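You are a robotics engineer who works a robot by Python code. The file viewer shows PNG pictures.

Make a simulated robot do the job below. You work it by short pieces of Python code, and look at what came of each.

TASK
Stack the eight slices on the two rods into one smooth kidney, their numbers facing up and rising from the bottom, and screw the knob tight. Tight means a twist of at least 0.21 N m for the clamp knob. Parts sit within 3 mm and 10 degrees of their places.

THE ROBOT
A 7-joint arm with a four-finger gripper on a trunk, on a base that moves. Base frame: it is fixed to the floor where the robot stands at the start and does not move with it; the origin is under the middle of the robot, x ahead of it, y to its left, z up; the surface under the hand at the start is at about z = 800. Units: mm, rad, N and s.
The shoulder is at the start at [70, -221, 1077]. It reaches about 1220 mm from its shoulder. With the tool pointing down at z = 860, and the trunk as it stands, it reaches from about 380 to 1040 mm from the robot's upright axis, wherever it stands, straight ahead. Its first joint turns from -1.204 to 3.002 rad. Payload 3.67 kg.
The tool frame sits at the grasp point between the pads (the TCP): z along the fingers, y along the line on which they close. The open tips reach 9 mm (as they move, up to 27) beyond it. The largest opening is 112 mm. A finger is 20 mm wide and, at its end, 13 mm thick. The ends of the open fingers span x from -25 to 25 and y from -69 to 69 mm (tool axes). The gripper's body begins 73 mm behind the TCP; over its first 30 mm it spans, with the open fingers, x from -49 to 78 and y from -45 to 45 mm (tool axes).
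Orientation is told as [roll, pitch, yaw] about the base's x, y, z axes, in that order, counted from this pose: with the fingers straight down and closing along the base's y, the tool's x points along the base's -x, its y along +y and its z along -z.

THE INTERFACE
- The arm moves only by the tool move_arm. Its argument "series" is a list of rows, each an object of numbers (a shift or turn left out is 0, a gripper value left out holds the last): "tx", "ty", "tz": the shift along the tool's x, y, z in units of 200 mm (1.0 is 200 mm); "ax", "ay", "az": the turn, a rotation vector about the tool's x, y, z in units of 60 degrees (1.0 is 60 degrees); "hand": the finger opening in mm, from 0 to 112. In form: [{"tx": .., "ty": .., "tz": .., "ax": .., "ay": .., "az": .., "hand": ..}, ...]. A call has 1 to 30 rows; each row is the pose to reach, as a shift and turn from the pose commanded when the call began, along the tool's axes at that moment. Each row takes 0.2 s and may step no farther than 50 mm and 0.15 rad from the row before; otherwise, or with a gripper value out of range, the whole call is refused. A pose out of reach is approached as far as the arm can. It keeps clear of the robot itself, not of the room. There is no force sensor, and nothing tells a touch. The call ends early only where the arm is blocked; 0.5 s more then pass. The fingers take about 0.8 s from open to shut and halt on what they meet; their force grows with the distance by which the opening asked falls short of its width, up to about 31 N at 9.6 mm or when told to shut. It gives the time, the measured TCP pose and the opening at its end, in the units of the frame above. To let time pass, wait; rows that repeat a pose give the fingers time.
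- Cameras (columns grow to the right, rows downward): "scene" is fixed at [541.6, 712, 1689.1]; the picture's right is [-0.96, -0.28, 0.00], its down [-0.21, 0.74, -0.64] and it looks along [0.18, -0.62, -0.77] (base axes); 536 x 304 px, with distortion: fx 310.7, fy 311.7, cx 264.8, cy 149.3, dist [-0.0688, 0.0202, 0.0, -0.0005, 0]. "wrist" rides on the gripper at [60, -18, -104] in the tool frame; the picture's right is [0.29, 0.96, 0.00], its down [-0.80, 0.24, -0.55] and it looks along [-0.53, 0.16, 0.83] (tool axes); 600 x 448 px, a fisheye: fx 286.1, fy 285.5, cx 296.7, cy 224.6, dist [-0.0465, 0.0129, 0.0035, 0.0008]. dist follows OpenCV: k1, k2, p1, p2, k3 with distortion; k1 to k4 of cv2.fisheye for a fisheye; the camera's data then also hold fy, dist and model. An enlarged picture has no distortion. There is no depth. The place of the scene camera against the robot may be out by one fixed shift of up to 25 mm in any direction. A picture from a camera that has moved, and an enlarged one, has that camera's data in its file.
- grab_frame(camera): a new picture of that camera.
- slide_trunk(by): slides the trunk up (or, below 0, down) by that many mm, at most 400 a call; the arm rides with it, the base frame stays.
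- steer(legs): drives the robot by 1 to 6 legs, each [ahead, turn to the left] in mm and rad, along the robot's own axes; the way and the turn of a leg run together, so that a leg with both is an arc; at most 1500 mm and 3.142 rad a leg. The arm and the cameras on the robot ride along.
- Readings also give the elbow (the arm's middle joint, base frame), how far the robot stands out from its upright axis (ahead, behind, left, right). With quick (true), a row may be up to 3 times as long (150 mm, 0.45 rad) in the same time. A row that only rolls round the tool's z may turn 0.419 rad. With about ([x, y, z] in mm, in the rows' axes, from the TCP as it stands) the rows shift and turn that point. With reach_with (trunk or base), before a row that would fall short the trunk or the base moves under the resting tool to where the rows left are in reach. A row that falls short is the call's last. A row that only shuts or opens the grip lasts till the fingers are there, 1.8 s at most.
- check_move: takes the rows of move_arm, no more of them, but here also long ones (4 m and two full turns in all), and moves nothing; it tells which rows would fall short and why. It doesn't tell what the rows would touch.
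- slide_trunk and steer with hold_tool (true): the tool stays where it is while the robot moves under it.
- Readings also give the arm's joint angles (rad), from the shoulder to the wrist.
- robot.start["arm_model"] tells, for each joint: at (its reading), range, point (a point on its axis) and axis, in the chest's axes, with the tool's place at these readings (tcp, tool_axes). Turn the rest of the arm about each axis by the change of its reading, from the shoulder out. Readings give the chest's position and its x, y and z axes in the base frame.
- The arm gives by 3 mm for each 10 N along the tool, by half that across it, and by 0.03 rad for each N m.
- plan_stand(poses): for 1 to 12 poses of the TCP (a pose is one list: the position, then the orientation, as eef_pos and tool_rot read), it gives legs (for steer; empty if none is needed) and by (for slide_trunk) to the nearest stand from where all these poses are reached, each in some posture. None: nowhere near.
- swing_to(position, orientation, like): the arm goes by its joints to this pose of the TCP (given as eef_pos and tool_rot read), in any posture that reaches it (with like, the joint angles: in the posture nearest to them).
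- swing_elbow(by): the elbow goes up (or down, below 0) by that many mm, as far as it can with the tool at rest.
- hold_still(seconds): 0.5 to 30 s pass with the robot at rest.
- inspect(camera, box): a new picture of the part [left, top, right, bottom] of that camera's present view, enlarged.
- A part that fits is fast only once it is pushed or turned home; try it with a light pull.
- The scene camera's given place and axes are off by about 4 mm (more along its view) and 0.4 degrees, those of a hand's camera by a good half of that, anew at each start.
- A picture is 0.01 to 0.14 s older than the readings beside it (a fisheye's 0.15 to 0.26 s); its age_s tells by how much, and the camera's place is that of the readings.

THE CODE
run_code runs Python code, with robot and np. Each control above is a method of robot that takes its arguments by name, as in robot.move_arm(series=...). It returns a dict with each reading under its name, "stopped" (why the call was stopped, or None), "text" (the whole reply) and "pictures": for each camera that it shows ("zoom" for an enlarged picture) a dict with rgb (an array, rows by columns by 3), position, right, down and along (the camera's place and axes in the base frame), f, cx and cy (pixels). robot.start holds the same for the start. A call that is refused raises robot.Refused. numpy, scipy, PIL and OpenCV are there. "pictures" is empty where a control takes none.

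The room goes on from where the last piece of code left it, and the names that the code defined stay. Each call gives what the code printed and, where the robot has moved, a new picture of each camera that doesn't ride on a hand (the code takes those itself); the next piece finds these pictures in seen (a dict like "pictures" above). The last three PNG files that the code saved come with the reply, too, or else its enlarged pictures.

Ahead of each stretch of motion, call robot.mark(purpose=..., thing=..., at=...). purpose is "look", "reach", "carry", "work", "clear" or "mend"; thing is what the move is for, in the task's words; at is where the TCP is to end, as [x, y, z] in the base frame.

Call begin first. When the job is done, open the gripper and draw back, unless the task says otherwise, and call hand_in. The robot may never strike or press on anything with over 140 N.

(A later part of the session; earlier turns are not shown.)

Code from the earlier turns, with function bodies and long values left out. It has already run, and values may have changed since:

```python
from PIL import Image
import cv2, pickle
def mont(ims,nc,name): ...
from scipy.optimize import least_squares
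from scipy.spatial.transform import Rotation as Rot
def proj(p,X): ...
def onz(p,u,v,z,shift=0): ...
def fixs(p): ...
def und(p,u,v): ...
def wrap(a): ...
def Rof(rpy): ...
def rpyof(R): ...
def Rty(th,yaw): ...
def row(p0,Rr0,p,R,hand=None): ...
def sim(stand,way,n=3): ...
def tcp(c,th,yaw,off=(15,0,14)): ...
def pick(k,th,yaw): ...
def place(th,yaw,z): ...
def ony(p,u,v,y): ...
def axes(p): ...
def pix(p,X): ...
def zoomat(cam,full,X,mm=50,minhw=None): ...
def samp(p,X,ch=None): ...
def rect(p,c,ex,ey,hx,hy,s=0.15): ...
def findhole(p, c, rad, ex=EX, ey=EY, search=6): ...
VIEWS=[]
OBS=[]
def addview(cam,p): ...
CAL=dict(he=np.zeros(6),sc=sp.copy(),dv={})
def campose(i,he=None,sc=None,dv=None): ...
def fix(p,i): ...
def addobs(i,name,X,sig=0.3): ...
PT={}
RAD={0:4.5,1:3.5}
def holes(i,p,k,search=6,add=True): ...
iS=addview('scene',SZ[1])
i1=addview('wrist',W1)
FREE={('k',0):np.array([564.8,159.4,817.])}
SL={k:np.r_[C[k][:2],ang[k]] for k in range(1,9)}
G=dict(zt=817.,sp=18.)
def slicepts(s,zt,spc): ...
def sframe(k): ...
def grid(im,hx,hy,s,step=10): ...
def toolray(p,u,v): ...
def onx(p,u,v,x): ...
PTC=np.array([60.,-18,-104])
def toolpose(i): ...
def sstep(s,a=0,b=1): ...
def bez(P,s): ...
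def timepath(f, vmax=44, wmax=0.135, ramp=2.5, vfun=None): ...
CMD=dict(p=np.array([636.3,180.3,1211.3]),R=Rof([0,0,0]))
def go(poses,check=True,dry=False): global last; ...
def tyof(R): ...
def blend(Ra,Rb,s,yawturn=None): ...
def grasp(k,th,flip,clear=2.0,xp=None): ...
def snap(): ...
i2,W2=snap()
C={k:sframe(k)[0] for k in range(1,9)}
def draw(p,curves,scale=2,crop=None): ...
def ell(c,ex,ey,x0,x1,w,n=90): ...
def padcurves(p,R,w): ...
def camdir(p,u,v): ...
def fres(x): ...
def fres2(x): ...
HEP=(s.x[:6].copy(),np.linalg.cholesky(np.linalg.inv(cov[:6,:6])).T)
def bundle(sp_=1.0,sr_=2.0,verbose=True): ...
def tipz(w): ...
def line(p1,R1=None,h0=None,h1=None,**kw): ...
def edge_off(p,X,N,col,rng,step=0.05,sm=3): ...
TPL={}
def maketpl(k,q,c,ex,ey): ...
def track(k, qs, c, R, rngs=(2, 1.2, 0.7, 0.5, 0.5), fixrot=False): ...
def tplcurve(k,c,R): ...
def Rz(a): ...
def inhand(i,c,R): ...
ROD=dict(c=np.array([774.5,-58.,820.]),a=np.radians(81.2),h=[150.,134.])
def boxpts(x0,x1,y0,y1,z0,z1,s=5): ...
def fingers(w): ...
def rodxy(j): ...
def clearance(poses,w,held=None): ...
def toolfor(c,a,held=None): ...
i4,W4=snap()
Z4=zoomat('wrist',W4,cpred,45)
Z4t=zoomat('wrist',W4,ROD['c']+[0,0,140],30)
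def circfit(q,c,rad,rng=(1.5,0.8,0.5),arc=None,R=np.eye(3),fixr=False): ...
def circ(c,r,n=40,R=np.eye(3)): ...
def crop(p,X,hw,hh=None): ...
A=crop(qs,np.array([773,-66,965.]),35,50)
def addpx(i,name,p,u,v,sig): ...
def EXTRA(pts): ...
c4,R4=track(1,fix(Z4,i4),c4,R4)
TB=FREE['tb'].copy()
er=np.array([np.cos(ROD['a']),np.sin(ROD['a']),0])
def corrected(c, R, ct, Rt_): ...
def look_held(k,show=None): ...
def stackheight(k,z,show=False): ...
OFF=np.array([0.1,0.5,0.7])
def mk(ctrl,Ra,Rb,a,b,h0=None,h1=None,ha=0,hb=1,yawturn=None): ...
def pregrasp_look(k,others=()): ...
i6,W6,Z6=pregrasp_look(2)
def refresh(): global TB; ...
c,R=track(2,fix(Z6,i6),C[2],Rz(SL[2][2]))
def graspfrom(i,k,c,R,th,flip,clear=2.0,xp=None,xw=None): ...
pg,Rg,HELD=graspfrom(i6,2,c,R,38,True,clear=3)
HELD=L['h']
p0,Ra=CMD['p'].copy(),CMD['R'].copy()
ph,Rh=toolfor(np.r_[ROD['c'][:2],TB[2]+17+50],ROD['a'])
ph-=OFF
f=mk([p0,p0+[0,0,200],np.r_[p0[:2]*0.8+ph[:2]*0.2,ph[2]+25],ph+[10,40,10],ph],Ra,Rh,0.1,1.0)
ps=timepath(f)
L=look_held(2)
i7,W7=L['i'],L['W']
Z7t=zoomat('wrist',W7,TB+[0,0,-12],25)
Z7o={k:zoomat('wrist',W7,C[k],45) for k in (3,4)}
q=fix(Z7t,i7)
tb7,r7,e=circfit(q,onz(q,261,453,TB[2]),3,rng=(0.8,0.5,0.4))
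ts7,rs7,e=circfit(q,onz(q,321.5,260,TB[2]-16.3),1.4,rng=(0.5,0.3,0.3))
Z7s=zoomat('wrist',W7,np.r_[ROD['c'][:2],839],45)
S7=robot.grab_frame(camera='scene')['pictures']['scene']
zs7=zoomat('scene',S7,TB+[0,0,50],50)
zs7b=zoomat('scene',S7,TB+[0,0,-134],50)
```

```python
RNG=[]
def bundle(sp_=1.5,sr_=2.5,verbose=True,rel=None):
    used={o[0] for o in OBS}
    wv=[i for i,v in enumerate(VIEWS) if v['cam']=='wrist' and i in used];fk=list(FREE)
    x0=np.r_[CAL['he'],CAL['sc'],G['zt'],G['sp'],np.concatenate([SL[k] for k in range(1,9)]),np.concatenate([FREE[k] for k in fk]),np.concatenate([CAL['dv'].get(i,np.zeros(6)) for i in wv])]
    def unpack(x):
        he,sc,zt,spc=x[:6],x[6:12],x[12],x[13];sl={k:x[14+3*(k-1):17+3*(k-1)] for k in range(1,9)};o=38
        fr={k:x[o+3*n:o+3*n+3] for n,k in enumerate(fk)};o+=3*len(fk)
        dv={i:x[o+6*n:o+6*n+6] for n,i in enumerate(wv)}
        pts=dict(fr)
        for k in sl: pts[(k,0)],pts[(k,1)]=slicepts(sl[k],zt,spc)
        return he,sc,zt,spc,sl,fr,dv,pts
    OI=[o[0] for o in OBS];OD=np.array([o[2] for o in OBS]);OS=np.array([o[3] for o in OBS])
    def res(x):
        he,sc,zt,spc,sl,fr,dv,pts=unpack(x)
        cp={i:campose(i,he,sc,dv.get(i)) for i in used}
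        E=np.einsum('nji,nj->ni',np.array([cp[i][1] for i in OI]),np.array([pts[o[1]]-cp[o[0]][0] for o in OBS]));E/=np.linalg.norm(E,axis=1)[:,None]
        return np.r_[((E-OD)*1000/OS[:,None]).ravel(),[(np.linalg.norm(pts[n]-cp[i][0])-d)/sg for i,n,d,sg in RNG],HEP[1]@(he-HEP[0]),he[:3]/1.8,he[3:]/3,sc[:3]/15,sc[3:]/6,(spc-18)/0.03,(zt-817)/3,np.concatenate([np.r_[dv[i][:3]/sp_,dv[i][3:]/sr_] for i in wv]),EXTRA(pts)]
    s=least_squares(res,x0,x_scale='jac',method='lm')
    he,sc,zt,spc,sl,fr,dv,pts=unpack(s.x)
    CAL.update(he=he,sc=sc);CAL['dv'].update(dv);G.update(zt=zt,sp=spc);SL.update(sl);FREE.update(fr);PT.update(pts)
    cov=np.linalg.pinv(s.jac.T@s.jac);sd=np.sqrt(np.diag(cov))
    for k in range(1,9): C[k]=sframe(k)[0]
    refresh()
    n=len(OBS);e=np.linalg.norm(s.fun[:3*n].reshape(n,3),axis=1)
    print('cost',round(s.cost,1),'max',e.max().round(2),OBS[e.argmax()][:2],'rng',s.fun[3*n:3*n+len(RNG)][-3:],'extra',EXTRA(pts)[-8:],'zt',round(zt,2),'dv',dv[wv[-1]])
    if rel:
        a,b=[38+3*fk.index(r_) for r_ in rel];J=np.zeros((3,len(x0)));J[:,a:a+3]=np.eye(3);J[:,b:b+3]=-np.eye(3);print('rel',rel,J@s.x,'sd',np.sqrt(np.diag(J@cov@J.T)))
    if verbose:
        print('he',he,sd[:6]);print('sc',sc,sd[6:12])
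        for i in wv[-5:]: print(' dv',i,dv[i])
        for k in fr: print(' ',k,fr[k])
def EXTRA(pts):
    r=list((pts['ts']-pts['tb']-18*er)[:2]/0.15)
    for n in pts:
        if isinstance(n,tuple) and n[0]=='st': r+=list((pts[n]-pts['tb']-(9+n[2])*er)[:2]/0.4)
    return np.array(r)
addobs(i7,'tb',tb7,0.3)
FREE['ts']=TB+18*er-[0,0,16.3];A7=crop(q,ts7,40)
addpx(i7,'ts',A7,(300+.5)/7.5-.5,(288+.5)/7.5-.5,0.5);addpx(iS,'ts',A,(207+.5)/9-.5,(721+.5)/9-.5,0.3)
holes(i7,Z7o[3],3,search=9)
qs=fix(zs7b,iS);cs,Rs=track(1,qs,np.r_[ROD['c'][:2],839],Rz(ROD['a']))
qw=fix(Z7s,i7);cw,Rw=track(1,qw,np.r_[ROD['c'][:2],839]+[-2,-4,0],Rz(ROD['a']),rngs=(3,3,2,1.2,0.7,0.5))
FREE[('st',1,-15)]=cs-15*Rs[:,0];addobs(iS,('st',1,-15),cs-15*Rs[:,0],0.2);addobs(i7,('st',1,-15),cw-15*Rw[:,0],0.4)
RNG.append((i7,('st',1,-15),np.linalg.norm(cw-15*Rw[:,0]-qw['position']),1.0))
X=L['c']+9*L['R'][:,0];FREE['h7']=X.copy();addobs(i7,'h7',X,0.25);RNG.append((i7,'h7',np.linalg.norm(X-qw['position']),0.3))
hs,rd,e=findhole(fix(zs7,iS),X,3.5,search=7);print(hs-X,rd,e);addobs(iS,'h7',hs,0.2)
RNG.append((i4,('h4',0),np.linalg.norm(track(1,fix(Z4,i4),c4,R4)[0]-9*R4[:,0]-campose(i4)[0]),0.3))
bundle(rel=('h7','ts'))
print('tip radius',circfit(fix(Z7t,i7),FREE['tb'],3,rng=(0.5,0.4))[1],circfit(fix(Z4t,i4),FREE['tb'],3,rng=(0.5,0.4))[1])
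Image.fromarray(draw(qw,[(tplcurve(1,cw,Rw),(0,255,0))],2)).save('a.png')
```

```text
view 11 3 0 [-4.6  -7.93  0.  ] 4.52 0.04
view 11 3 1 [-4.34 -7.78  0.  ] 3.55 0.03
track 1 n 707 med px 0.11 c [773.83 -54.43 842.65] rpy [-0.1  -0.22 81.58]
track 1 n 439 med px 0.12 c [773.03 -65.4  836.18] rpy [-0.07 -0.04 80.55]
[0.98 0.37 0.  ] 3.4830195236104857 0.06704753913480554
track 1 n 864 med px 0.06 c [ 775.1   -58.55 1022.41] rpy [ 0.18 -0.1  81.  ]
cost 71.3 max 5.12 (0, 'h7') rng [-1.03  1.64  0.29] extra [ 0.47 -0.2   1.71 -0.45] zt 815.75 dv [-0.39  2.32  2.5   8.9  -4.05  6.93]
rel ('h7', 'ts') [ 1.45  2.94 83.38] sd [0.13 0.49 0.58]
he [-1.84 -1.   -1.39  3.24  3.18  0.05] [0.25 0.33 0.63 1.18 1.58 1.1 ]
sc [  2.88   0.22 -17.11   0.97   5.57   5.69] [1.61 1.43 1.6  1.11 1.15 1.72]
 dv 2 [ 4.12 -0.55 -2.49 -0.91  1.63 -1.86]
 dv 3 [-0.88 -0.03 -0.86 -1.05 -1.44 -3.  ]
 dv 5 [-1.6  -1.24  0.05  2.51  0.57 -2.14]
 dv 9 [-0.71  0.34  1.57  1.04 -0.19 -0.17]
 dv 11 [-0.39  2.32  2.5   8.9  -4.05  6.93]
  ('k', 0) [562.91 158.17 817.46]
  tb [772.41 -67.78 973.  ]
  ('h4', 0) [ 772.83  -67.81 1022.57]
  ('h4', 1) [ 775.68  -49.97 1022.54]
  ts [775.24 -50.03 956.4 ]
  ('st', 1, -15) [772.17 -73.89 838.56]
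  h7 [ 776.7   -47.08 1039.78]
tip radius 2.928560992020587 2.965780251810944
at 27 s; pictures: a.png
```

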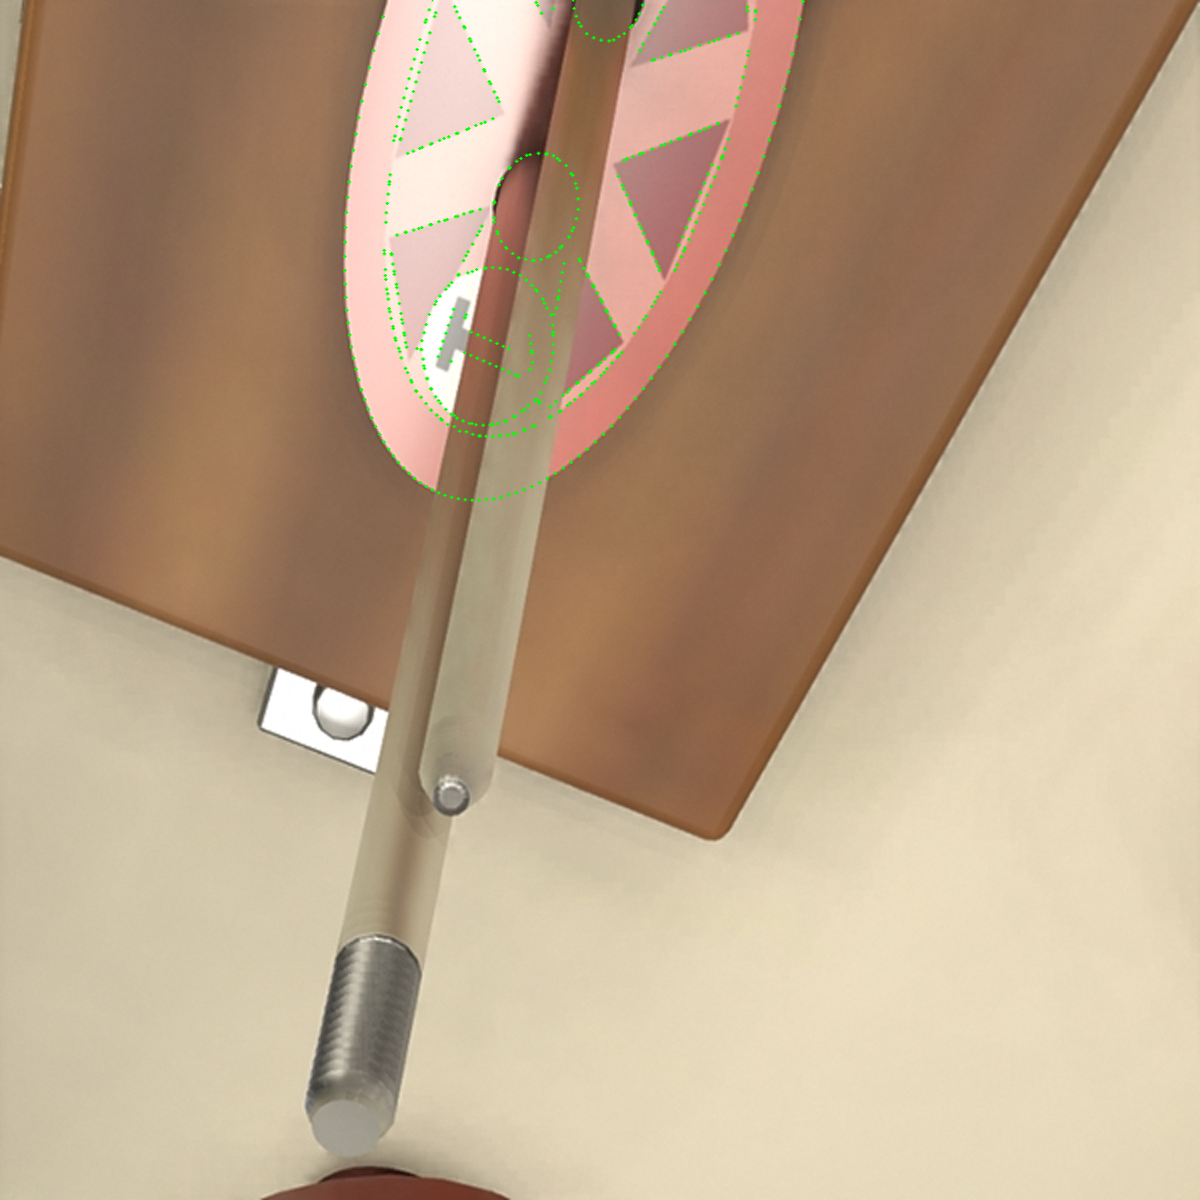

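```python
r=robot.hold_still(seconds=0.5);print(r['time_s'],np.array(r['eef_pos'])-CMD['p'],Rot.from_matrix(Rof(r['tool_rot'])@CMD['R'].T).as_rotvec()*1000)
L8=look_held(2);i8,W8=L8['i'],L8['W']
print(W8['position']-W7['position'],Rot.from_matrix(axes(W8)@axes(W7).T).as_rotvec()*1000,W7['age_s'],W8['age_s'])
Z8t=zoomat('wrist',W8,TB+[0,0,-12],25)
CAL['dv'][i8]=np.r_[W7['position']+CAL['dv'][i7][:3]-W8['position'],Rot.from_matrix(Rot.from_rotvec(CAL['dv'][i7][3:]/1000).as_matrix()@axes(W7)@axes(W8).T).as_rotvec()*1000]
q=fix(Z8t,i8);tb8,r8,e=circfit(q,TB,3,rng=(1.5,1,0.8,0.5,0.4));print(tb8-TB,r8,e)
zs8=zoomat('scene',robot.grab_frame(camera='scene')['pictures']['scene'],TB+[0,0,50],50)
for z in (zs7,zs8): print(findhole(fix(z,iS),FREE['h7'],3.5,search=5))
Image.fromarray(draw(q,[(circ(TB,3),(0,255,0)),(circ(FREE['ts'],1,12),(0,255,0))],2)).save('a.png')
```

```text
27.1 [-0.28 -0.81  1.63] [ 3.35 -0.57  1.1 ]
track 2 n 955 med px 0.06 c [ 775.17  -58.65 1038.34] rpy [ 0.15 -0.31 81.16]
in hand shift [ 0.42 -0.15 -0.46] [-0.03  0.22 -0.  ]
[ 0.3 -0.2  0. ] [0.31 0.02 1.48] 0.248 0.225
[-0.2 -0.1  0. ] 3.33916225540609 0.19874768605700777
(array([ 776.1 ,  -48.18, 1039.78]), np.float64(3.4708088445048912), np.float64(0.06711361605961798))
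(array([ 776.45,  -48.29, 1039.78]), np.float64(3.4498629219256736), np.float64(0.06308548705635439))
at 27 s; pictures: scene, a.png
```

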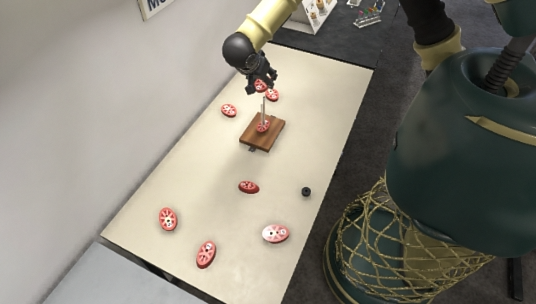

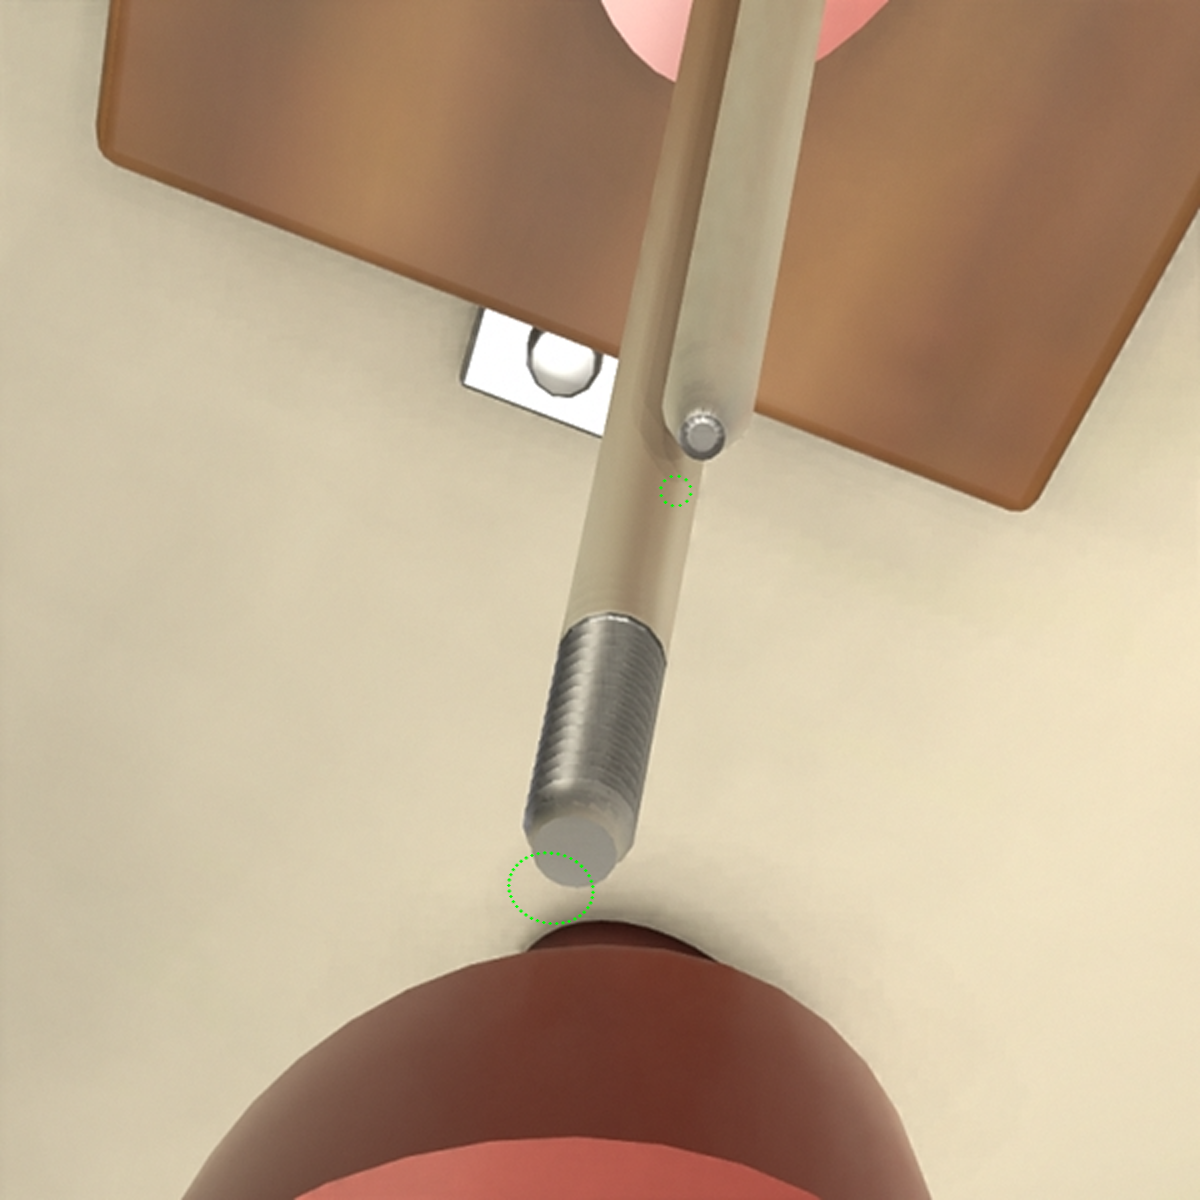

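```python
SIG={i1:(3,4),i2:(2.5,5),i4:(2.5,6),i6:(3,6),i7:(5,15)}
OBS[:]=[o for o in OBS if not (o[0]==iS and o[1] in ('h7',('h4',0),('h4',1))) and not (o[1] in ('h7',('h4',0),('h4',1)))]
RNG[:]=[r_ for r_ in RNG if r_[1] not in ('h7',('h4',0))]
for n in ('h7',('h4',0),('h4',1)): FREE.pop(n)
def bundle(verbose=False,rel=None):
    used={o[0] for o in OBS}
    wv=[i for i,v in enumerate(VIEWS) if v['cam']=='wrist' and i in used];fk=list(FREE)
    x0=np.r_[CAL['he'],CAL['sc'],G['zt'],G['sp'],np.concatenate([SL[k] for k in range(1,9)]),np.concatenate([FREE[k] for k in fk]),np.concatenate([CAL['dv'].get(i,np.zeros(6)) for i in wv])]
    def unpack(x):
        he,sc,zt,spc=x[:6],x[6:12],x[12],x[13];sl={k:x[14+3*(k-1):17+3*(k-1)] for k in range(1,9)};o=38
        fr={k:x[o+3*n:o+3*n+3] for n,k in enumerate(fk)};o+=3*len(fk)
        dv={i:x[o+6*n:o+6*n+6] for n,i in enumerate(wv)}
        pts=dict(fr)
        for k in sl: pts[(k,0)],pts[(k,1)]=slicepts(sl[k],zt,spc)
        return he,sc,zt,spc,sl,fr,dv,pts
    OI=[o[0] for o in OBS];OD=np.array([o[2] for o in OBS]);OS=np.array([o[3] for o in OBS])
    def res(x):
        he,sc,zt,spc,sl,fr,dv,pts=unpack(x)
        cp={i:campose(i,he,sc,dv.get(i)) for i in used}
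        E=np.einsum('nji,nj->ni',np.array([cp[i][1] for i in OI]),np.array([pts[o[1]]-cp[o[0]][0] for o in OBS]));E/=np.linalg.norm(E,axis=1)[:,None]
        return np.r_[((E-OD)*1000/OS[:,None]).ravel(),[(np.linalg.norm(pts[n]-cp[i][0])-d)/sg for i,n,d,sg in RNG],HEP[1]@(he-HEP[0]),he[:3]/1.8,he[3:]/3,sc[:3]/15,sc[3:]/6,(spc-18)/0.03,(zt-817)/3,np.concatenate([dv[i]/np.repeat(SIG.get(i,(1,2)),3) for i in wv]),EXTRA(pts)]
    s=least_squares(res,x0,x_scale='jac',method='lm')
    he,sc,zt,spc,sl,fr,dv,pts=unpack(s.x)
    CAL.update(he=he,sc=sc);CAL['dv'].update(dv);G.update(zt=zt,sp=spc);SL.update(sl);FREE.update(fr);PT.update(pts)
    cov=np.linalg.pinv(s.jac.T@s.jac);sd=np.sqrt(np.diag(cov))
    for k in range(1,9): C[k]=sframe(k)[0]
    refresh()
    n=len(OBS);e=np.linalg.norm(s.fun[:3*n].reshape(n,3),axis=1)
    print('cost',round(s.cost,1),'max',e.max().round(2),OBS[e.argmax()][:2],'rng',s.fun[3*n:3*n+len(RNG)][-3:],'extra',EXTRA(pts)[-6:],'zt',round(zt,2),'dv',dv[wv[-1]])
    if rel:
        a,b=[38+3*fk.index(r_) for r_ in rel];J=np.zeros((3,len(x0)));J[:,a:a+3]=np.eye(3);J[:,b:b+3]=-np.eye(3);print('rel',rel,J@s.x,'sd',np.sqrt(np.diag(J@cov@J.T)))
    if verbose:
        print('he',he,sd[:6]);print('sc',sc,sd[6:12])
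        for i in wv[-6:]: print(' dv',i,dv[i])
        for k in fr: print(' ',k,fr[k])
CAL['dv'][i8]=np.zeros(6)
bundle()
q=fix(Z8t,i8);tb8,r8,e=circfit(q,onz(q,287,426,TB[2]),3,rng=(0.8,0.5,0.4));print(tb8-TB,r8,e);addobs(i8,'tb',tb8,0.3)
def smalltip(q,c):
    c1,r1,e=circfit(q,c,1.2,rng=(0.5,0.3,0.3));return c1,r1,e
A8=crop(q,onz(q,351,218,956),40);Image.fromarray(draw(A8,[],10)).save('a.png')
holes(i8,zoomat('wrist',W8,C[3],45),3,search=9)
Z8s=zoomat('wrist',W8,np.r_[ROD['c'][:2],839],45);qw=fix(Z8s,i8);cw,Rw=track(1,qw,np.r_[ROD['c'][:2],839],Rz(ROD['a']),rngs=(3,2,1.2,0.7,0.5))
addobs(i8,('st',1,-15),cw-15*Rw[:,0],0.4);RNG.append((i8,('st',1,-15),np.linalg.norm(cw-15*Rw[:,0]-qw['position']),1.0))
c,R=track(2,fix(L8['Z'],i8),L8['c'],L8['R'],rngs=(3,2,1.2,0.7,0.5))
X=c+9*R[:,0];FREE['h8']=X.copy();addobs(i8,'h8',X,0.25);RNG.append((i8,'h8',np.linalg.norm(X-qw['position']),0.3))
hs,rd,e=findhole(fix(zs8,iS),X,3.5,search=7);print(hs-X,rd,e);addobs(iS,'h8',hs,0.2)
bundle(True,rel=('h8','ts'))
q=fix(Z8t,i8);print(proj(crop(q,onz(q,351,218,956),40),FREE['ts'])*10+4.5)
```

```text
cost 14.7 max 0.77 (2, (1, 0)) rng [-0.11] extra [ 0.06  0.13  0.64 -0.12] zt 816.22 dv [ 0.38  5.99  2.92  3.88 -0.5  12.  ]
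[-0.33 -0.85  0.  ] 2.9568932606353164 0.030790038395206214
view 12 3 0 [-1.54 -0.73  0.  ] 4.54 0.03
view 12 3 1 [-1.47 -0.85  0.  ] 3.55 0.03
track 1 n 371 med px 0.13 c [774.05 -60.53 837.5 ] rpy [ 0.12  0.02 81.49]
track 2 n 955 med px 0.06 c [ 775.15  -59.05 1038.04] rpy [ 0.17 -0.08 81.16]
[0.62 0.39 0.  ] 3.4558528318265247 0.06450658806413952
cost 16.9 max 0.83 (0, 'tb') rng [-0.08  0.07  0.03] extra [-0.11  0.12  0.42 -0.57] zt 815.93 dv [ 0.01  0.59  0.62  0.69 -1.56 -0.95]
rel ('h8', 'ts') [ 0.77  0.97 84.16] sd [0.15 0.52 0.59]
he [-1.69 -1.51 -1.41 -0.04  2.04 -0.18] [0.26 0.34 0.64 1.33 1.65 1.26]
sc [  1.18  -1.1  -16.21   3.01   3.54   6.02] [1.66 1.53 1.57 1.12 1.17 1.84]
 dv 2 [ 4.74 -0.87 -2.41  0.42  4.68 -1.29]
 dv 3 [-0.48  0.31 -0.23 -1.6   1.63 -2.72]
 dv 5 [-0.89 -1.66 -1.5   4.1  -0.66  0.09]
 dv 9 [-0.55  0.46  1.89  1.52  0.58 -0.27]
 dv 11 [ 0.12  4.97  2.12  2.33  0.91 13.85]
 dv 12 [ 0.01  0.59  0.62  0.69 -1.56 -0.95]
  ('k', 0) [563.29 158.51 816.83]
  tb [773.04 -67.94 971.59]
  ts [775.79 -50.14 954.63]
  ('st', 1, -15) [772.29 -74.1  838.11]
  h8 [ 776.56  -49.17 1038.78]
[399.42 409.92]
at 27 s; pictures: a.png
```

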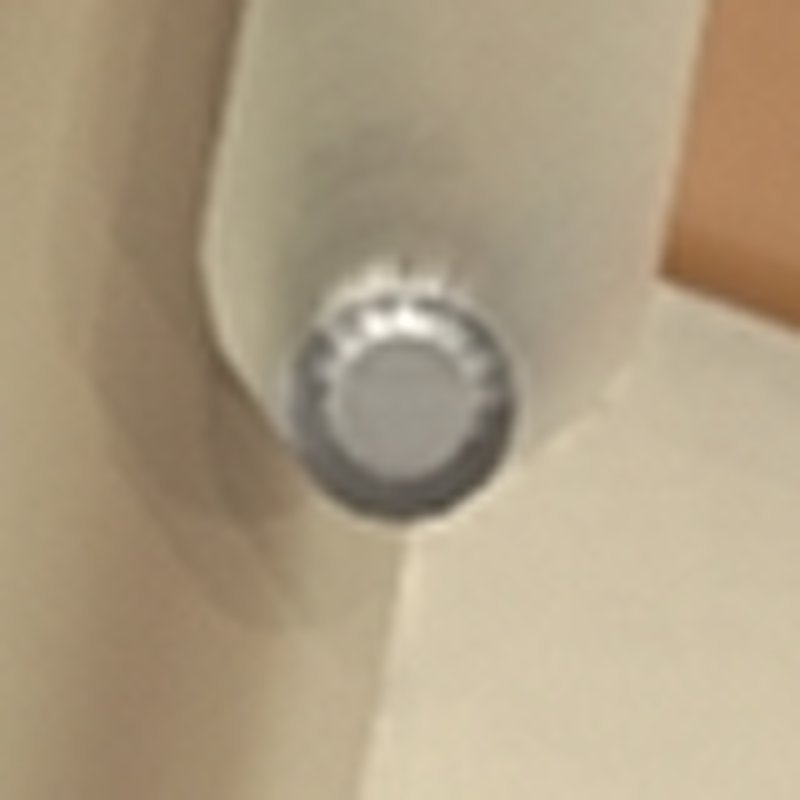

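```python
addpx(i8,'ts',A8,(402+.5)/10-.5,(406+.5)/10-.5,0.4);bundle(rel=('h8','ts'))
c,R=track(2,fix(L8['Z'],i8),c,R);HELD=inhand(i8,c,R)
def ztop(k): return FREE[('st',1,-15)][2]+17*(k-1)
def thread(k,c,R,w,zend=None,pen=7):
    pt,Rt=corrected(c,R,np.r_[ROD['c'][:2],TB[2]+17-pen],Rz(ROD['a']))
    zend=ztop(k)+0.2 if zend is None else zend
    pend=pt+[0,0,zend-(TB[2]+17-pen)]
    p,_=toolpose(len(VIEWS)-1);off=p-CMD['p']
    cl=clearance([(pt+off+(pend-pt)*s,Rt,None) for s in np.linspace(0,1,14)],w);print('correction',pt-CMD['p'],Rot.from_matrix(Rt@CMD['R'].T).as_rotvec(degrees=True),'body clearance',cl[:,0].min())
    assert cl[:,0].min()>1.5
    p0,Ra=CMD['p'].copy(),CMD['R'].copy();D=p0[2]-pt[2]
    f=lambda s:(np.r_[p0[:2]+(pt-p0)[:2]*sstep(s,0,0.5),p0[2]-D*s],blend(Ra,Rt,sstep(s,0,0.5)),None)
    go(timepath(f,vfun=lambda s:7+13*np.clip(((1-s)*D-12)/20,0,1),ramp=1.2))
    L=look_held(k)
    ok=np.linalg.norm(L['dp'])<0.8 and np.linalg.norm(L['dr'])<1.5
    if ok: go(line(pend,vmax=22,ramp=2.5))
    return ok,L
ok,La=thread(2,c,R,48.5)
Lb=look_held(2)
mont([La['Z']['rgb'],Lb['Z']['rgb'],Lb['W']['rgb'],zoomat('scene',robot.grab_frame(camera='scene')['pictures']['scene'],ROD['c']+[0,0,70],180)['rgb']],2,'a.png')
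```

```text
cost 16.9 max 0.85 (0, 'tb') rng [-0.03  0.04  0.02] extra [-0.04  0.14  0.4  -0.58] zt 815.94 dv [ 0.01  0.58  0.61  0.71 -1.56 -0.9 ]
rel ('h8', 'ts') [ 0.76  0.94 84.17] sd [0.12 0.5  0.59]
track 2 n 955 med px 0.06 c [ 775.17  -58.07 1038.75] rpy [ 0.06 -0.17 81.09]
correction [ -0.74  -0.91 -57.13] [-0.17 -0.03  0.08] body clearance 5.462742324085177
6 rows t 28.5 stopped None pos [774.8, -61.5, 1002.3] err [1.47 0.59 1.16] rot err [ 6.87  3.1  -3.85] w 48.5 q [2.445, 0.073, 0.695, 1.822, -0.899, -1.501, 2.791] trunk [-525.0, 315.0]
track 2 n 955 med px 0.05 c [774.62 -59.96 982.23] rpy [ 0.2  -0.09 81.09]
in hand shift [0.   0.03 0.02] [-0.01 -0.05 -0.  ]
9 rows t 30.6 stopped None pos [773.0, -63.0, 874.9] err [-0.33 -0.91  0.04] rot err [ 7.39 -0.16 -2.38] w 48.5 q [2.372, -0.12, 0.501, 1.841, -0.834, -1.213, 2.798] trunk [-525.0, 315.0]
track 2 n 891 med px 0.06 c [774.36 -60.74 854.35] rpy [-0.08  0.38 81.04]
in hand shift [0.01 0.04 0.  ] [ 0.01 -0.57 -0.02]
at 31 s; pictures: scene, a.png
```

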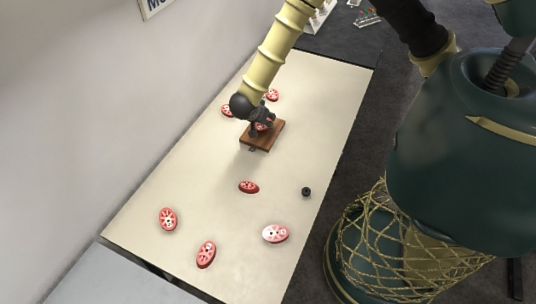

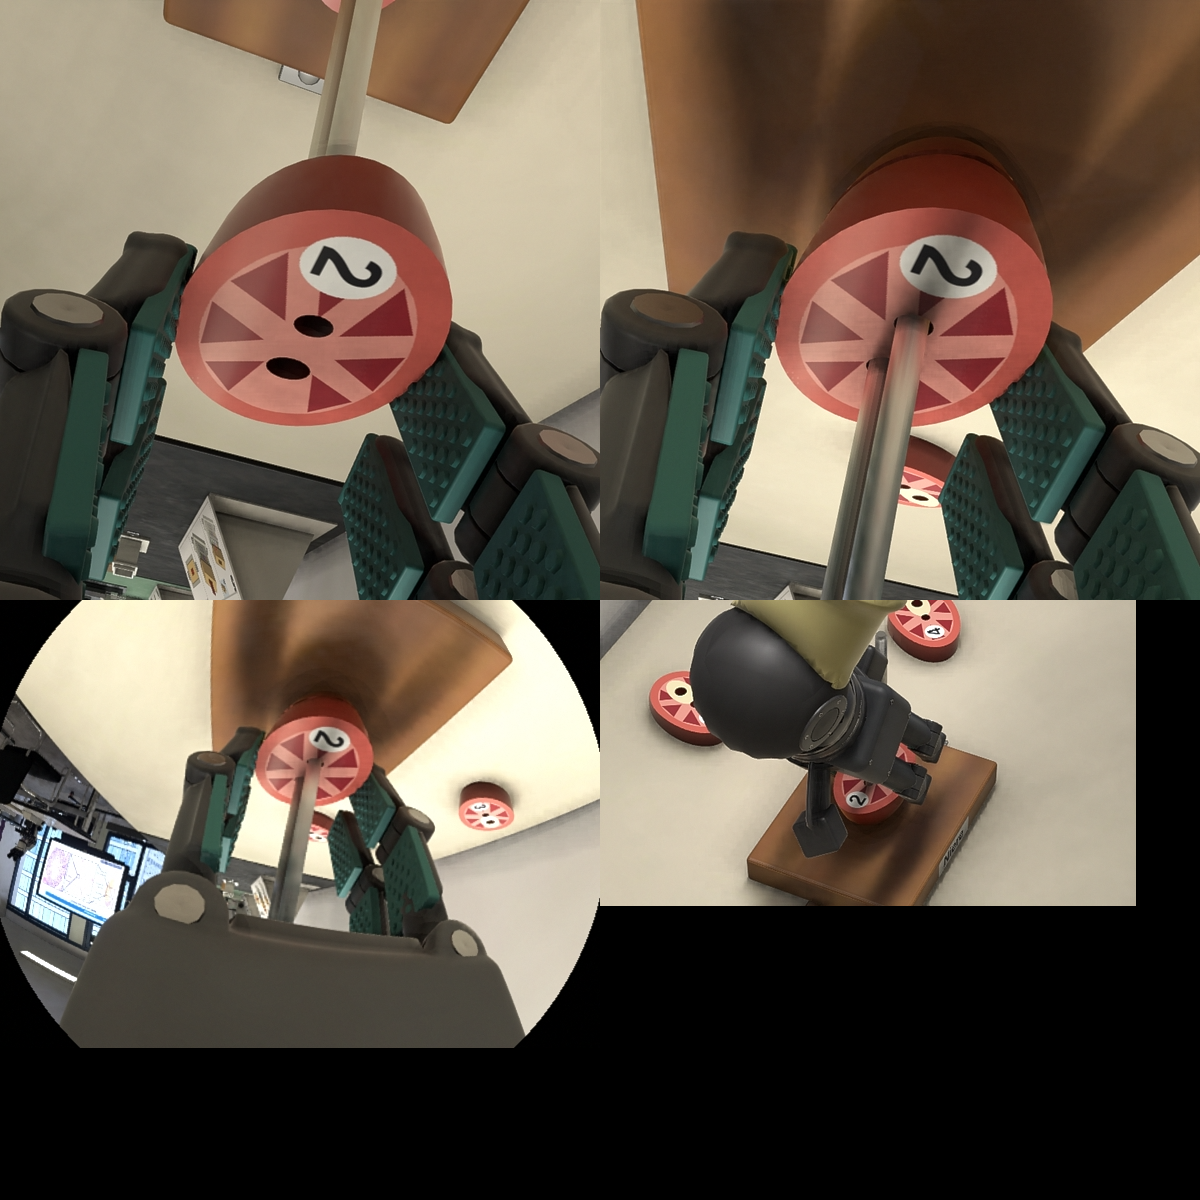

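```python
def heldfor(k,th,flip,clear=2):
    pg,Rg=grasp(k,th,flip,clear);return pg,Rg,(Rg.T@(C[k]-pg),Rg.T@Rz(SL[k][2]))
for k in (3,4,5):
  for th in (0,8,12,15,18,20,36):
    for flip in (True,):
        pg,Rg,H=heldfor(k,th,flip)
        pp,Rp=toolfor(np.r_[ROD['c'][:2],ztop(k)],ROD['a'],H)
        print(k,th,flip,'grasp',clearance([(pg,Rg,None)],60)[0,0].round(1),'place',clearance([(pp+[0,0,z],Rp,None) for z in np.arange(0,40,2)],52)[:,0].min().round(1),H[0])
```

```text
3 0 True grasp 89.9 place 0.0 [-1.5  -0.    9.98]
3 8 True grasp 70.7 place 0.0 [-1.49 -0.   13.55]
3 12 True grasp 61.5 place 0.0 [-1.47  0.   15.27]
3 15 True grasp 54.8 place 0.3 [-1.45  0.   16.53]
3 18 True grasp 48.3 place 2.7 [-1.43 -0.   17.79]
3 20 True grasp 44.1 place 4.9 [-1.41 -0.   18.63]
3 36 True grasp 13.0 place 13.2 [13.79 -0.   14.58]
4 0 True grasp 137.3 place 0.3 [-3.   0.   9.8]
4 8 True grasp 118.4 place 5.7 [-2.97  0.   13.59]
4 12 True grasp 107.3 place 8.8 [-2.93  0.   15.41]
4 15 True grasp 98.8 place 11.4 [-2.9   0.   16.75]
4 18 True grasp 90.2 place 15.1 [-2.85 -0.   18.08]
4 20 True grasp 84.7 place 17.9 [-2.82 -0.   18.97]
4 36 True grasp 57.1 place 27.3 [12.57  0.   15.29]
5 0 True grasp 355.3 place 17.5 [-2.    0.    9.93]
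5 8 True grasp 355.4 place 22.4 [-1.98 -0.   13.57]
5 12 True grasp 355.4 place 25.3 [-1.96  0.   15.32]
5 15 True grasp 355.5 place 27.7 [-1.93  0.   16.61]
5 18 True grasp 355.6 place 30.2 [-1.9  0.  17.9]
5 20 True grasp 355.6 place 31.9 [-1.88  0.   18.75]
5 36 True grasp 356.3 place 37.8 [13.38  0.   14.83]
at 31 s; pictures: none, as the robot has not moved
```

```python
pg,Rg=grasp(3,20,True);pre=pg+np.array([0,0,30])-Rg[:,2]*18
p0,Ra=CMD['p'].copy(),CMD['R'].copy()
f=mk([p0,p0+[10,70,90],p0+[40,110,130],np.r_[930,10,990],pre+[0,10,70],pre],Ra,Rg,0.25,0.95,66,70,0.3,0.7)
ps=timepath(f);dense=[f(s) for s in np.linspace(0,1,31)]
print(clearance(dense,66).T[[0,2,3]].round(0));go(ps,dry=True)
```

```text
[[  6.  21.  38.  53.  67.  80.  91. 101. 110. 116. 120. 122. 123. 121. 118. 115. 112. 108. 101.  94.  87.  81.  68.  57.  49.  43.  41.  40.  40.  39.  38.]
 [ 28.  29.  28.  27.  25.  22.  20.  20.  21.  24.  27.  29.  31.  35.  41.  48.  55.  61.  60.  59.  62.  66.  69.  73.  78.  85.  93. 100. 105. 109. 110.]
 [ 42.  56.  69.  82.  93. 103. 111. 119. 126. 131. 136. 140. 142. 144. 145. 145. 144. 142. 140. 137. 132. 128. 122. 115. 108. 101.  92.  83.  73.  62.  51.]]
15 every row is in reach
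at 31 s; pictures: scene
```

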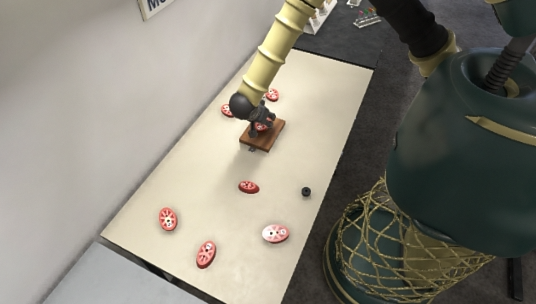

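```python
robot.mark(purpose='clear',thing='slice 2',at=[float(x) for x in p0])
go([(p0,Ra,66)])
robot.mark(purpose='reach',thing='slice 3',at=[float(x) for x in pg])
go(ps)
def pregrasp_look(k,others=()):
    robot.hold_still(seconds=0.5)
    i,W=snap();Z=zoomat('wrist',W,C[k],48)
    holes(i,Z,k,search=7)
    c,R=track(k,fix(Z,i),(OBSpt(i,k)),Rz(SL[k][2]))
    RNG.append((i,(k,0),np.linalg.norm(c-9*R[:,0]-campose(i)[0]),0.4))
    for o in others: holes(i,zoomat('wrist',W,C[o],45),o,search=8)
    bundle()
    c,R=track(k,fix(Z,i),C[k],Rz(SL[k][2]));print('bundle',C[k],np.degrees(SL[k][2]))
    p,Rt=toolpose(i);print('true-cmd',p-CMD['p'],Rot.from_matrix(Rt@CMD['R'].T).as_rotvec()*1000)
    return i,W,Z,c,R
def OBSpt(i,k):
    o,R=campose(i);ds=[R@ob[2] for ob in OBS if ob[0]==i and ob[1] in((k,0),(k,1))]
    return np.mean([o+d*(G['zt']-o[2])/d[2] for d in ds],0) if len(ds)==2 else C[k]
i9,W9,Z9,c,R=pregrasp_look(3)
q,c1,R1,z2=stackheight(2,ztop(2));print(ztop(2))
mont([W9['rgb'],draw(fix(Z9,i9),[(tplcurve(3,c,R),(0,255,0))],1),draw(crop(q,c1,100),[],3)],3,'a.png')
```

```text
1 rows t 31.2 stopped None pos [773.9, -62.3, 874.8] err [ 0.57 -0.21 -0.06] rot err [-0.12 -3.   -5.28] w 65.8 q [2.374, -0.127, 0.499, 1.841, -0.834, -1.215, 2.801] trunk [-525.0, 315.0]
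15 rows t 34.7 stopped None pos [931.2, -124.3, 881.6] err [ 1.18 -0.76  1.73] rot err [ 0.27 -1.3   0.91] w 69.6 q [2.285, 0.297, 0.586, 1.792, -1.323, -0.874, 1.752] trunk [-525.0, 315.0]
view 15 3 0 [ 1.43 -1.14  0.  ] 4.65 0.02
view 15 3 1 [ 1.35 -1.08  0.  ] 3.66 0.02
track 3 n 969 med px 0.39 c [ 942.35 -132.05  816.83] rpy [  0.16  -0.   146.42]
cost 17.5 max 0.84 (0, 'tb') rng [0.05 0.03 0.12] extra [-0.    0.14  0.47 -0.6 ] zt 816.18 dv [-0.44  0.44 -0.57  0.3   0.4   0.1 ]
track 3 n 969 med px 0.39 c [ 941.82 -131.53  816.23] rpy [  0.16  -0.03 146.42]
bundle [ 941.84 -131.54  816.18] 146.44243478897872
true-cmd [ 1.24 -0.83  0.83] [-0.03 -0.93  1.26]
track 2 n 848 med px 0.09 c [775.43 -59.6  853.77] rpy [-0.13 -0.03 81.22]
top z by scene [774.95 -59.19 854.32] 0.6800478117070992
855.3946018100904
at 35 s; pictures: scene, a.png
```

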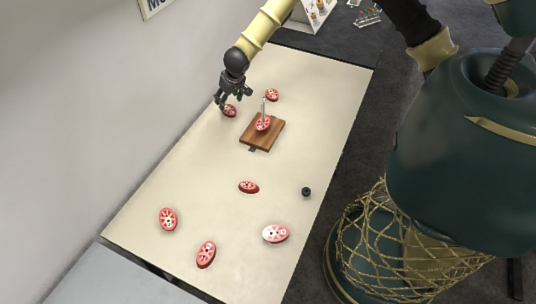

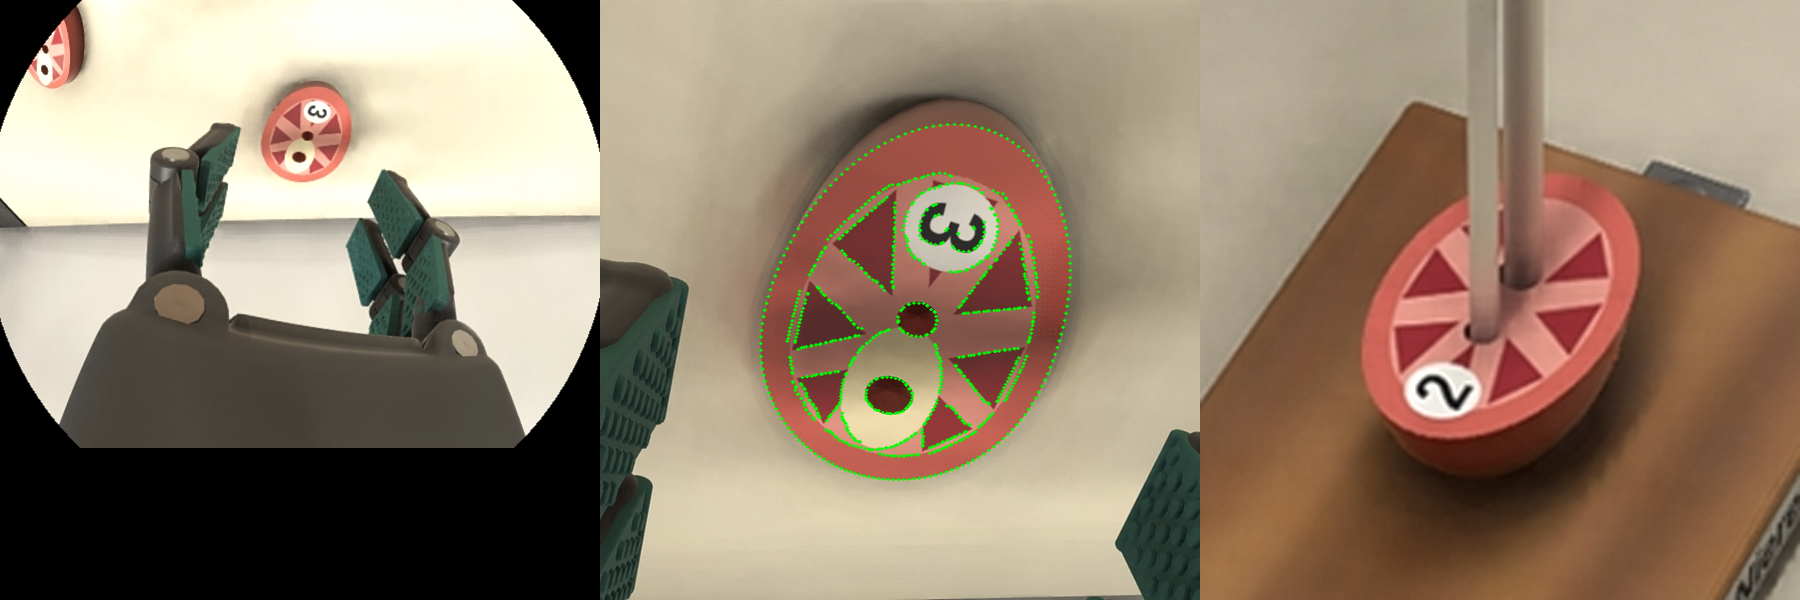

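```python
def retpl(k,i,Z):
    c,R=track(k,fix(Z,i),C[k],Rz(SL[k][2]),rngs=(0.7,0.5))
    a=np.arctan2(R[1,0],R[0,0]);q=fix(Z,i);R=Rz(a)
    h=[findhole(q,c+(2*j-1)*9*R[:,0],RAD[j],search=1)[0] for j in(0,1)];print('spacing',np.linalg.norm(h[1]-h[0]).round(3))
    c=(h[0]+h[1])/2;R=Rz(np.arctan2(*(h[1]-h[0])[1::-1]));print('yaw diff',np.degrees(np.arctan2(R[1,0],R[0,0])-a).round(3))
    maketpl(k,q,c,R[:,0],R[:,1]);return c,R
c,R=retpl(3,i9,Z9)
pg,Rg,HELD=graspfrom(i9,3,c,R,20,True,clear=1.8);print(pg,HELD[0])
go(line(pg,Rg,vmax=22,ramp=1.5)+[(pg,Rg,None),(pg,Rg,42)])
L=look_held(3);HELD=L['h'];print(HELD[0])
mont([L['W']['rgb'],L['Z']['rgb']],2,'a.png')
def visible(k,ph,Rh,X):
    # smallest margin (mm) by which the ray from the hand camera to X passes outside the held slice
    o=ph+Rh@PTC;c=ph+Rh@HELD[0];Rs=Rh@HELD[1];m=[]
    for dz,kk in((0,k),(-17,max(k-1,1))):
        cc_=c+dz*Rs[:,2];t=((cc_-o)@Rs[:,2])/((X-o)@Rs[:,2]);P=Rs.T@(o+t*(X-o)-cc_)
        m.append(-cv2.pointPolygonTest(TPL[kk]['P'][:160].astype(np.float32),(float(P[0]),float(P[1])),True))
    return min(m)
for dz in (15,25,40,60):
  for dy in (0,15,25,35):
    ph,Rh=toolfor(np.r_[ROD['c'][:2],TB[2]+17+dz]-dy*er,ROD['a']);print(dz,dy,round(visible(3,ph,Rh,TB),1),round(visible(3,ph,Rh,FREE['ts']),1))
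```

```text
track 3 n 969 med px 0.39 c [ 941.82 -131.53  816.23] rpy [  0.16  -0.03 146.42]
spacing 17.979
yaw diff 0.022
tpl 3 844 x -31.34 43.6 w 52.71 at 1.7
[ 934.25 -126.51  832.1 ] [-1.41  0.   18.29]
6 rows t 37.1 stopped None pos [935.0, -127.1, 833.5] err [ 0.75 -0.59  1.4 ] rot err [-3.65  1.29  1.38] w 51.6 q [2.224, 0.274, 0.555, 1.78, -1.377, -0.824, 1.803] trunk [-525.0, 315.0]
track 3 n 1006 med px 0.06 c [ 942.96 -131.08  816.57] rpy [  0.02   0.11 146.43]
in hand shift [-0.26 -0.05  0.32] [-0.08  0.03  0.08]
[-1.67 -0.05 18.61]
15 0 -22.3 -9.2
15 15 -18.7 1.7
15 25 -13.0 9.3
15 35 -4.8 17.0
25 0 -19.8 -4.7
25 15 -14.3 5.6
25 25 -7.7 12.7
25 35 0.1 19.9
40 0 -15.1 1.2
40 15 -7.5 10.7
40 25 -0.8 17.1
40 35 6.3 23.7
60 0 -7.9 7.6
60 15 0.4 16.2
60 25 6.5 21.9
60 35 12.8 27.7
at 37 s; pictures: scene, a.png
```

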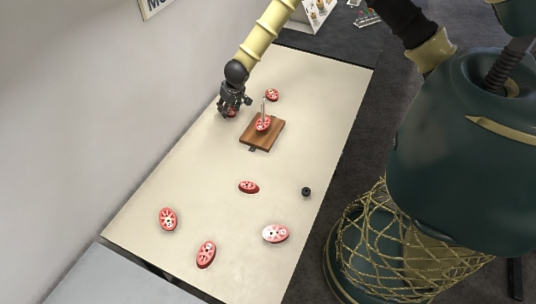

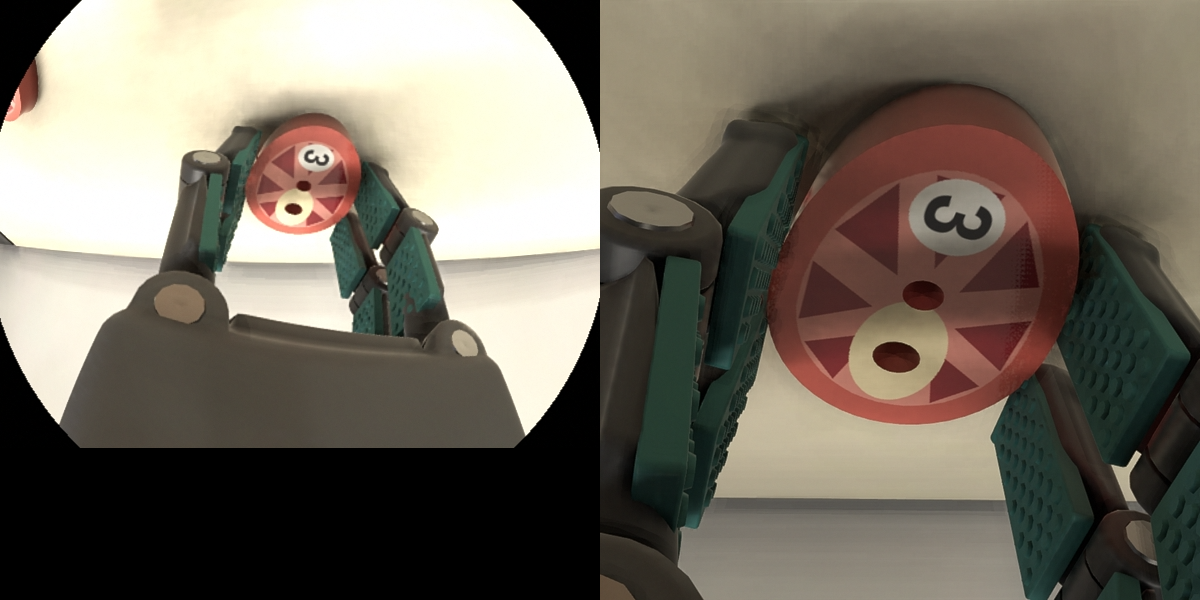

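```python
OFF=np.array([0.8,0.0,0.7])
ph,Rh=toolfor(np.r_[ROD['c'][:2],TB[2]+17+27]-15*er,ROD['a']);ph-=OFF
p0,Ra=CMD['p'].copy(),CMD['R'].copy()
f=mk([p0,p0+[0,0,170],np.r_[p0[:2]*0.8+ph[:2]*0.2,ph[2]+30],ph+[40,-20,15],ph],Ra,Rh,0.1,0.92)
ps=timepath(f);cl=clearance([f(s) for s in np.linspace(0,1,25)],52,3);print(cl[:,::2].min(0));assert cl[:,::2].min()>15
robot.mark(purpose='carry',thing='slice 3',at=[float(x) for x in toolfor(np.r_[ROD['c'][:2],ztop(3)],ROD['a'])[0]])
go(ps)
def hover_look(k):
    robot.hold_still(seconds=0.5)
    L=look_held(k);i,W=L['i'],L['W']
    L['Zt']=zoomat('wrist',W,(TB+FREE['ts'])/2,22);L['Zs']=zoomat('wrist',W,np.r_[ROD['c'][:2],ztop(k-1)],48)
    S=robot.grab_frame(camera='scene')['pictures']['scene'];L['zs']=zoomat('scene',S,TB+[0,0,25],50);L['zsb']=zoomat('scene',S,np.r_[ROD['c'][:2],ztop(k-1)],50)
    q=fix(L['Zt'],i);L['A']=crop(q,FREE['ts'],40)
    mont([W['rgb'],L['Z']['rgb'],L['Zs']['rgb'],draw(q,[(circ(TB,3),(0,255,0)),(circ(FREE['ts'],1,12),(0,255,0))],1),draw(L['A'],[(FREE['ts'],(0,255,0))],7.5),draw(crop(fix(L['zs'],iS),TB+[0,0,25],100),[],3)],3,'a.png')
    return L
L=hover_look(3)
```

```text
[41.96 35.43 31.75]
14 rows t 40.4 stopped None pos [774.5, -65.9, 1032.4] err [1.69 0.37 0.34] rot err [-1.86 -2.4   5.48] w 51.6 q [2.597, 0.133, 0.604, 1.88, -0.721, -1.218, 2.632] trunk [-525.0, 315.0]
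track 3 n 1005 med px 0.05 c [ 773.72  -74.54 1013.53] rpy [-0.27 -0.05 81.57]
in hand shift [ 0.06 -0.03 -0.  ] [-0.01  0.03 -0.  ]
at 41 s; pictures: scene, a.png
```

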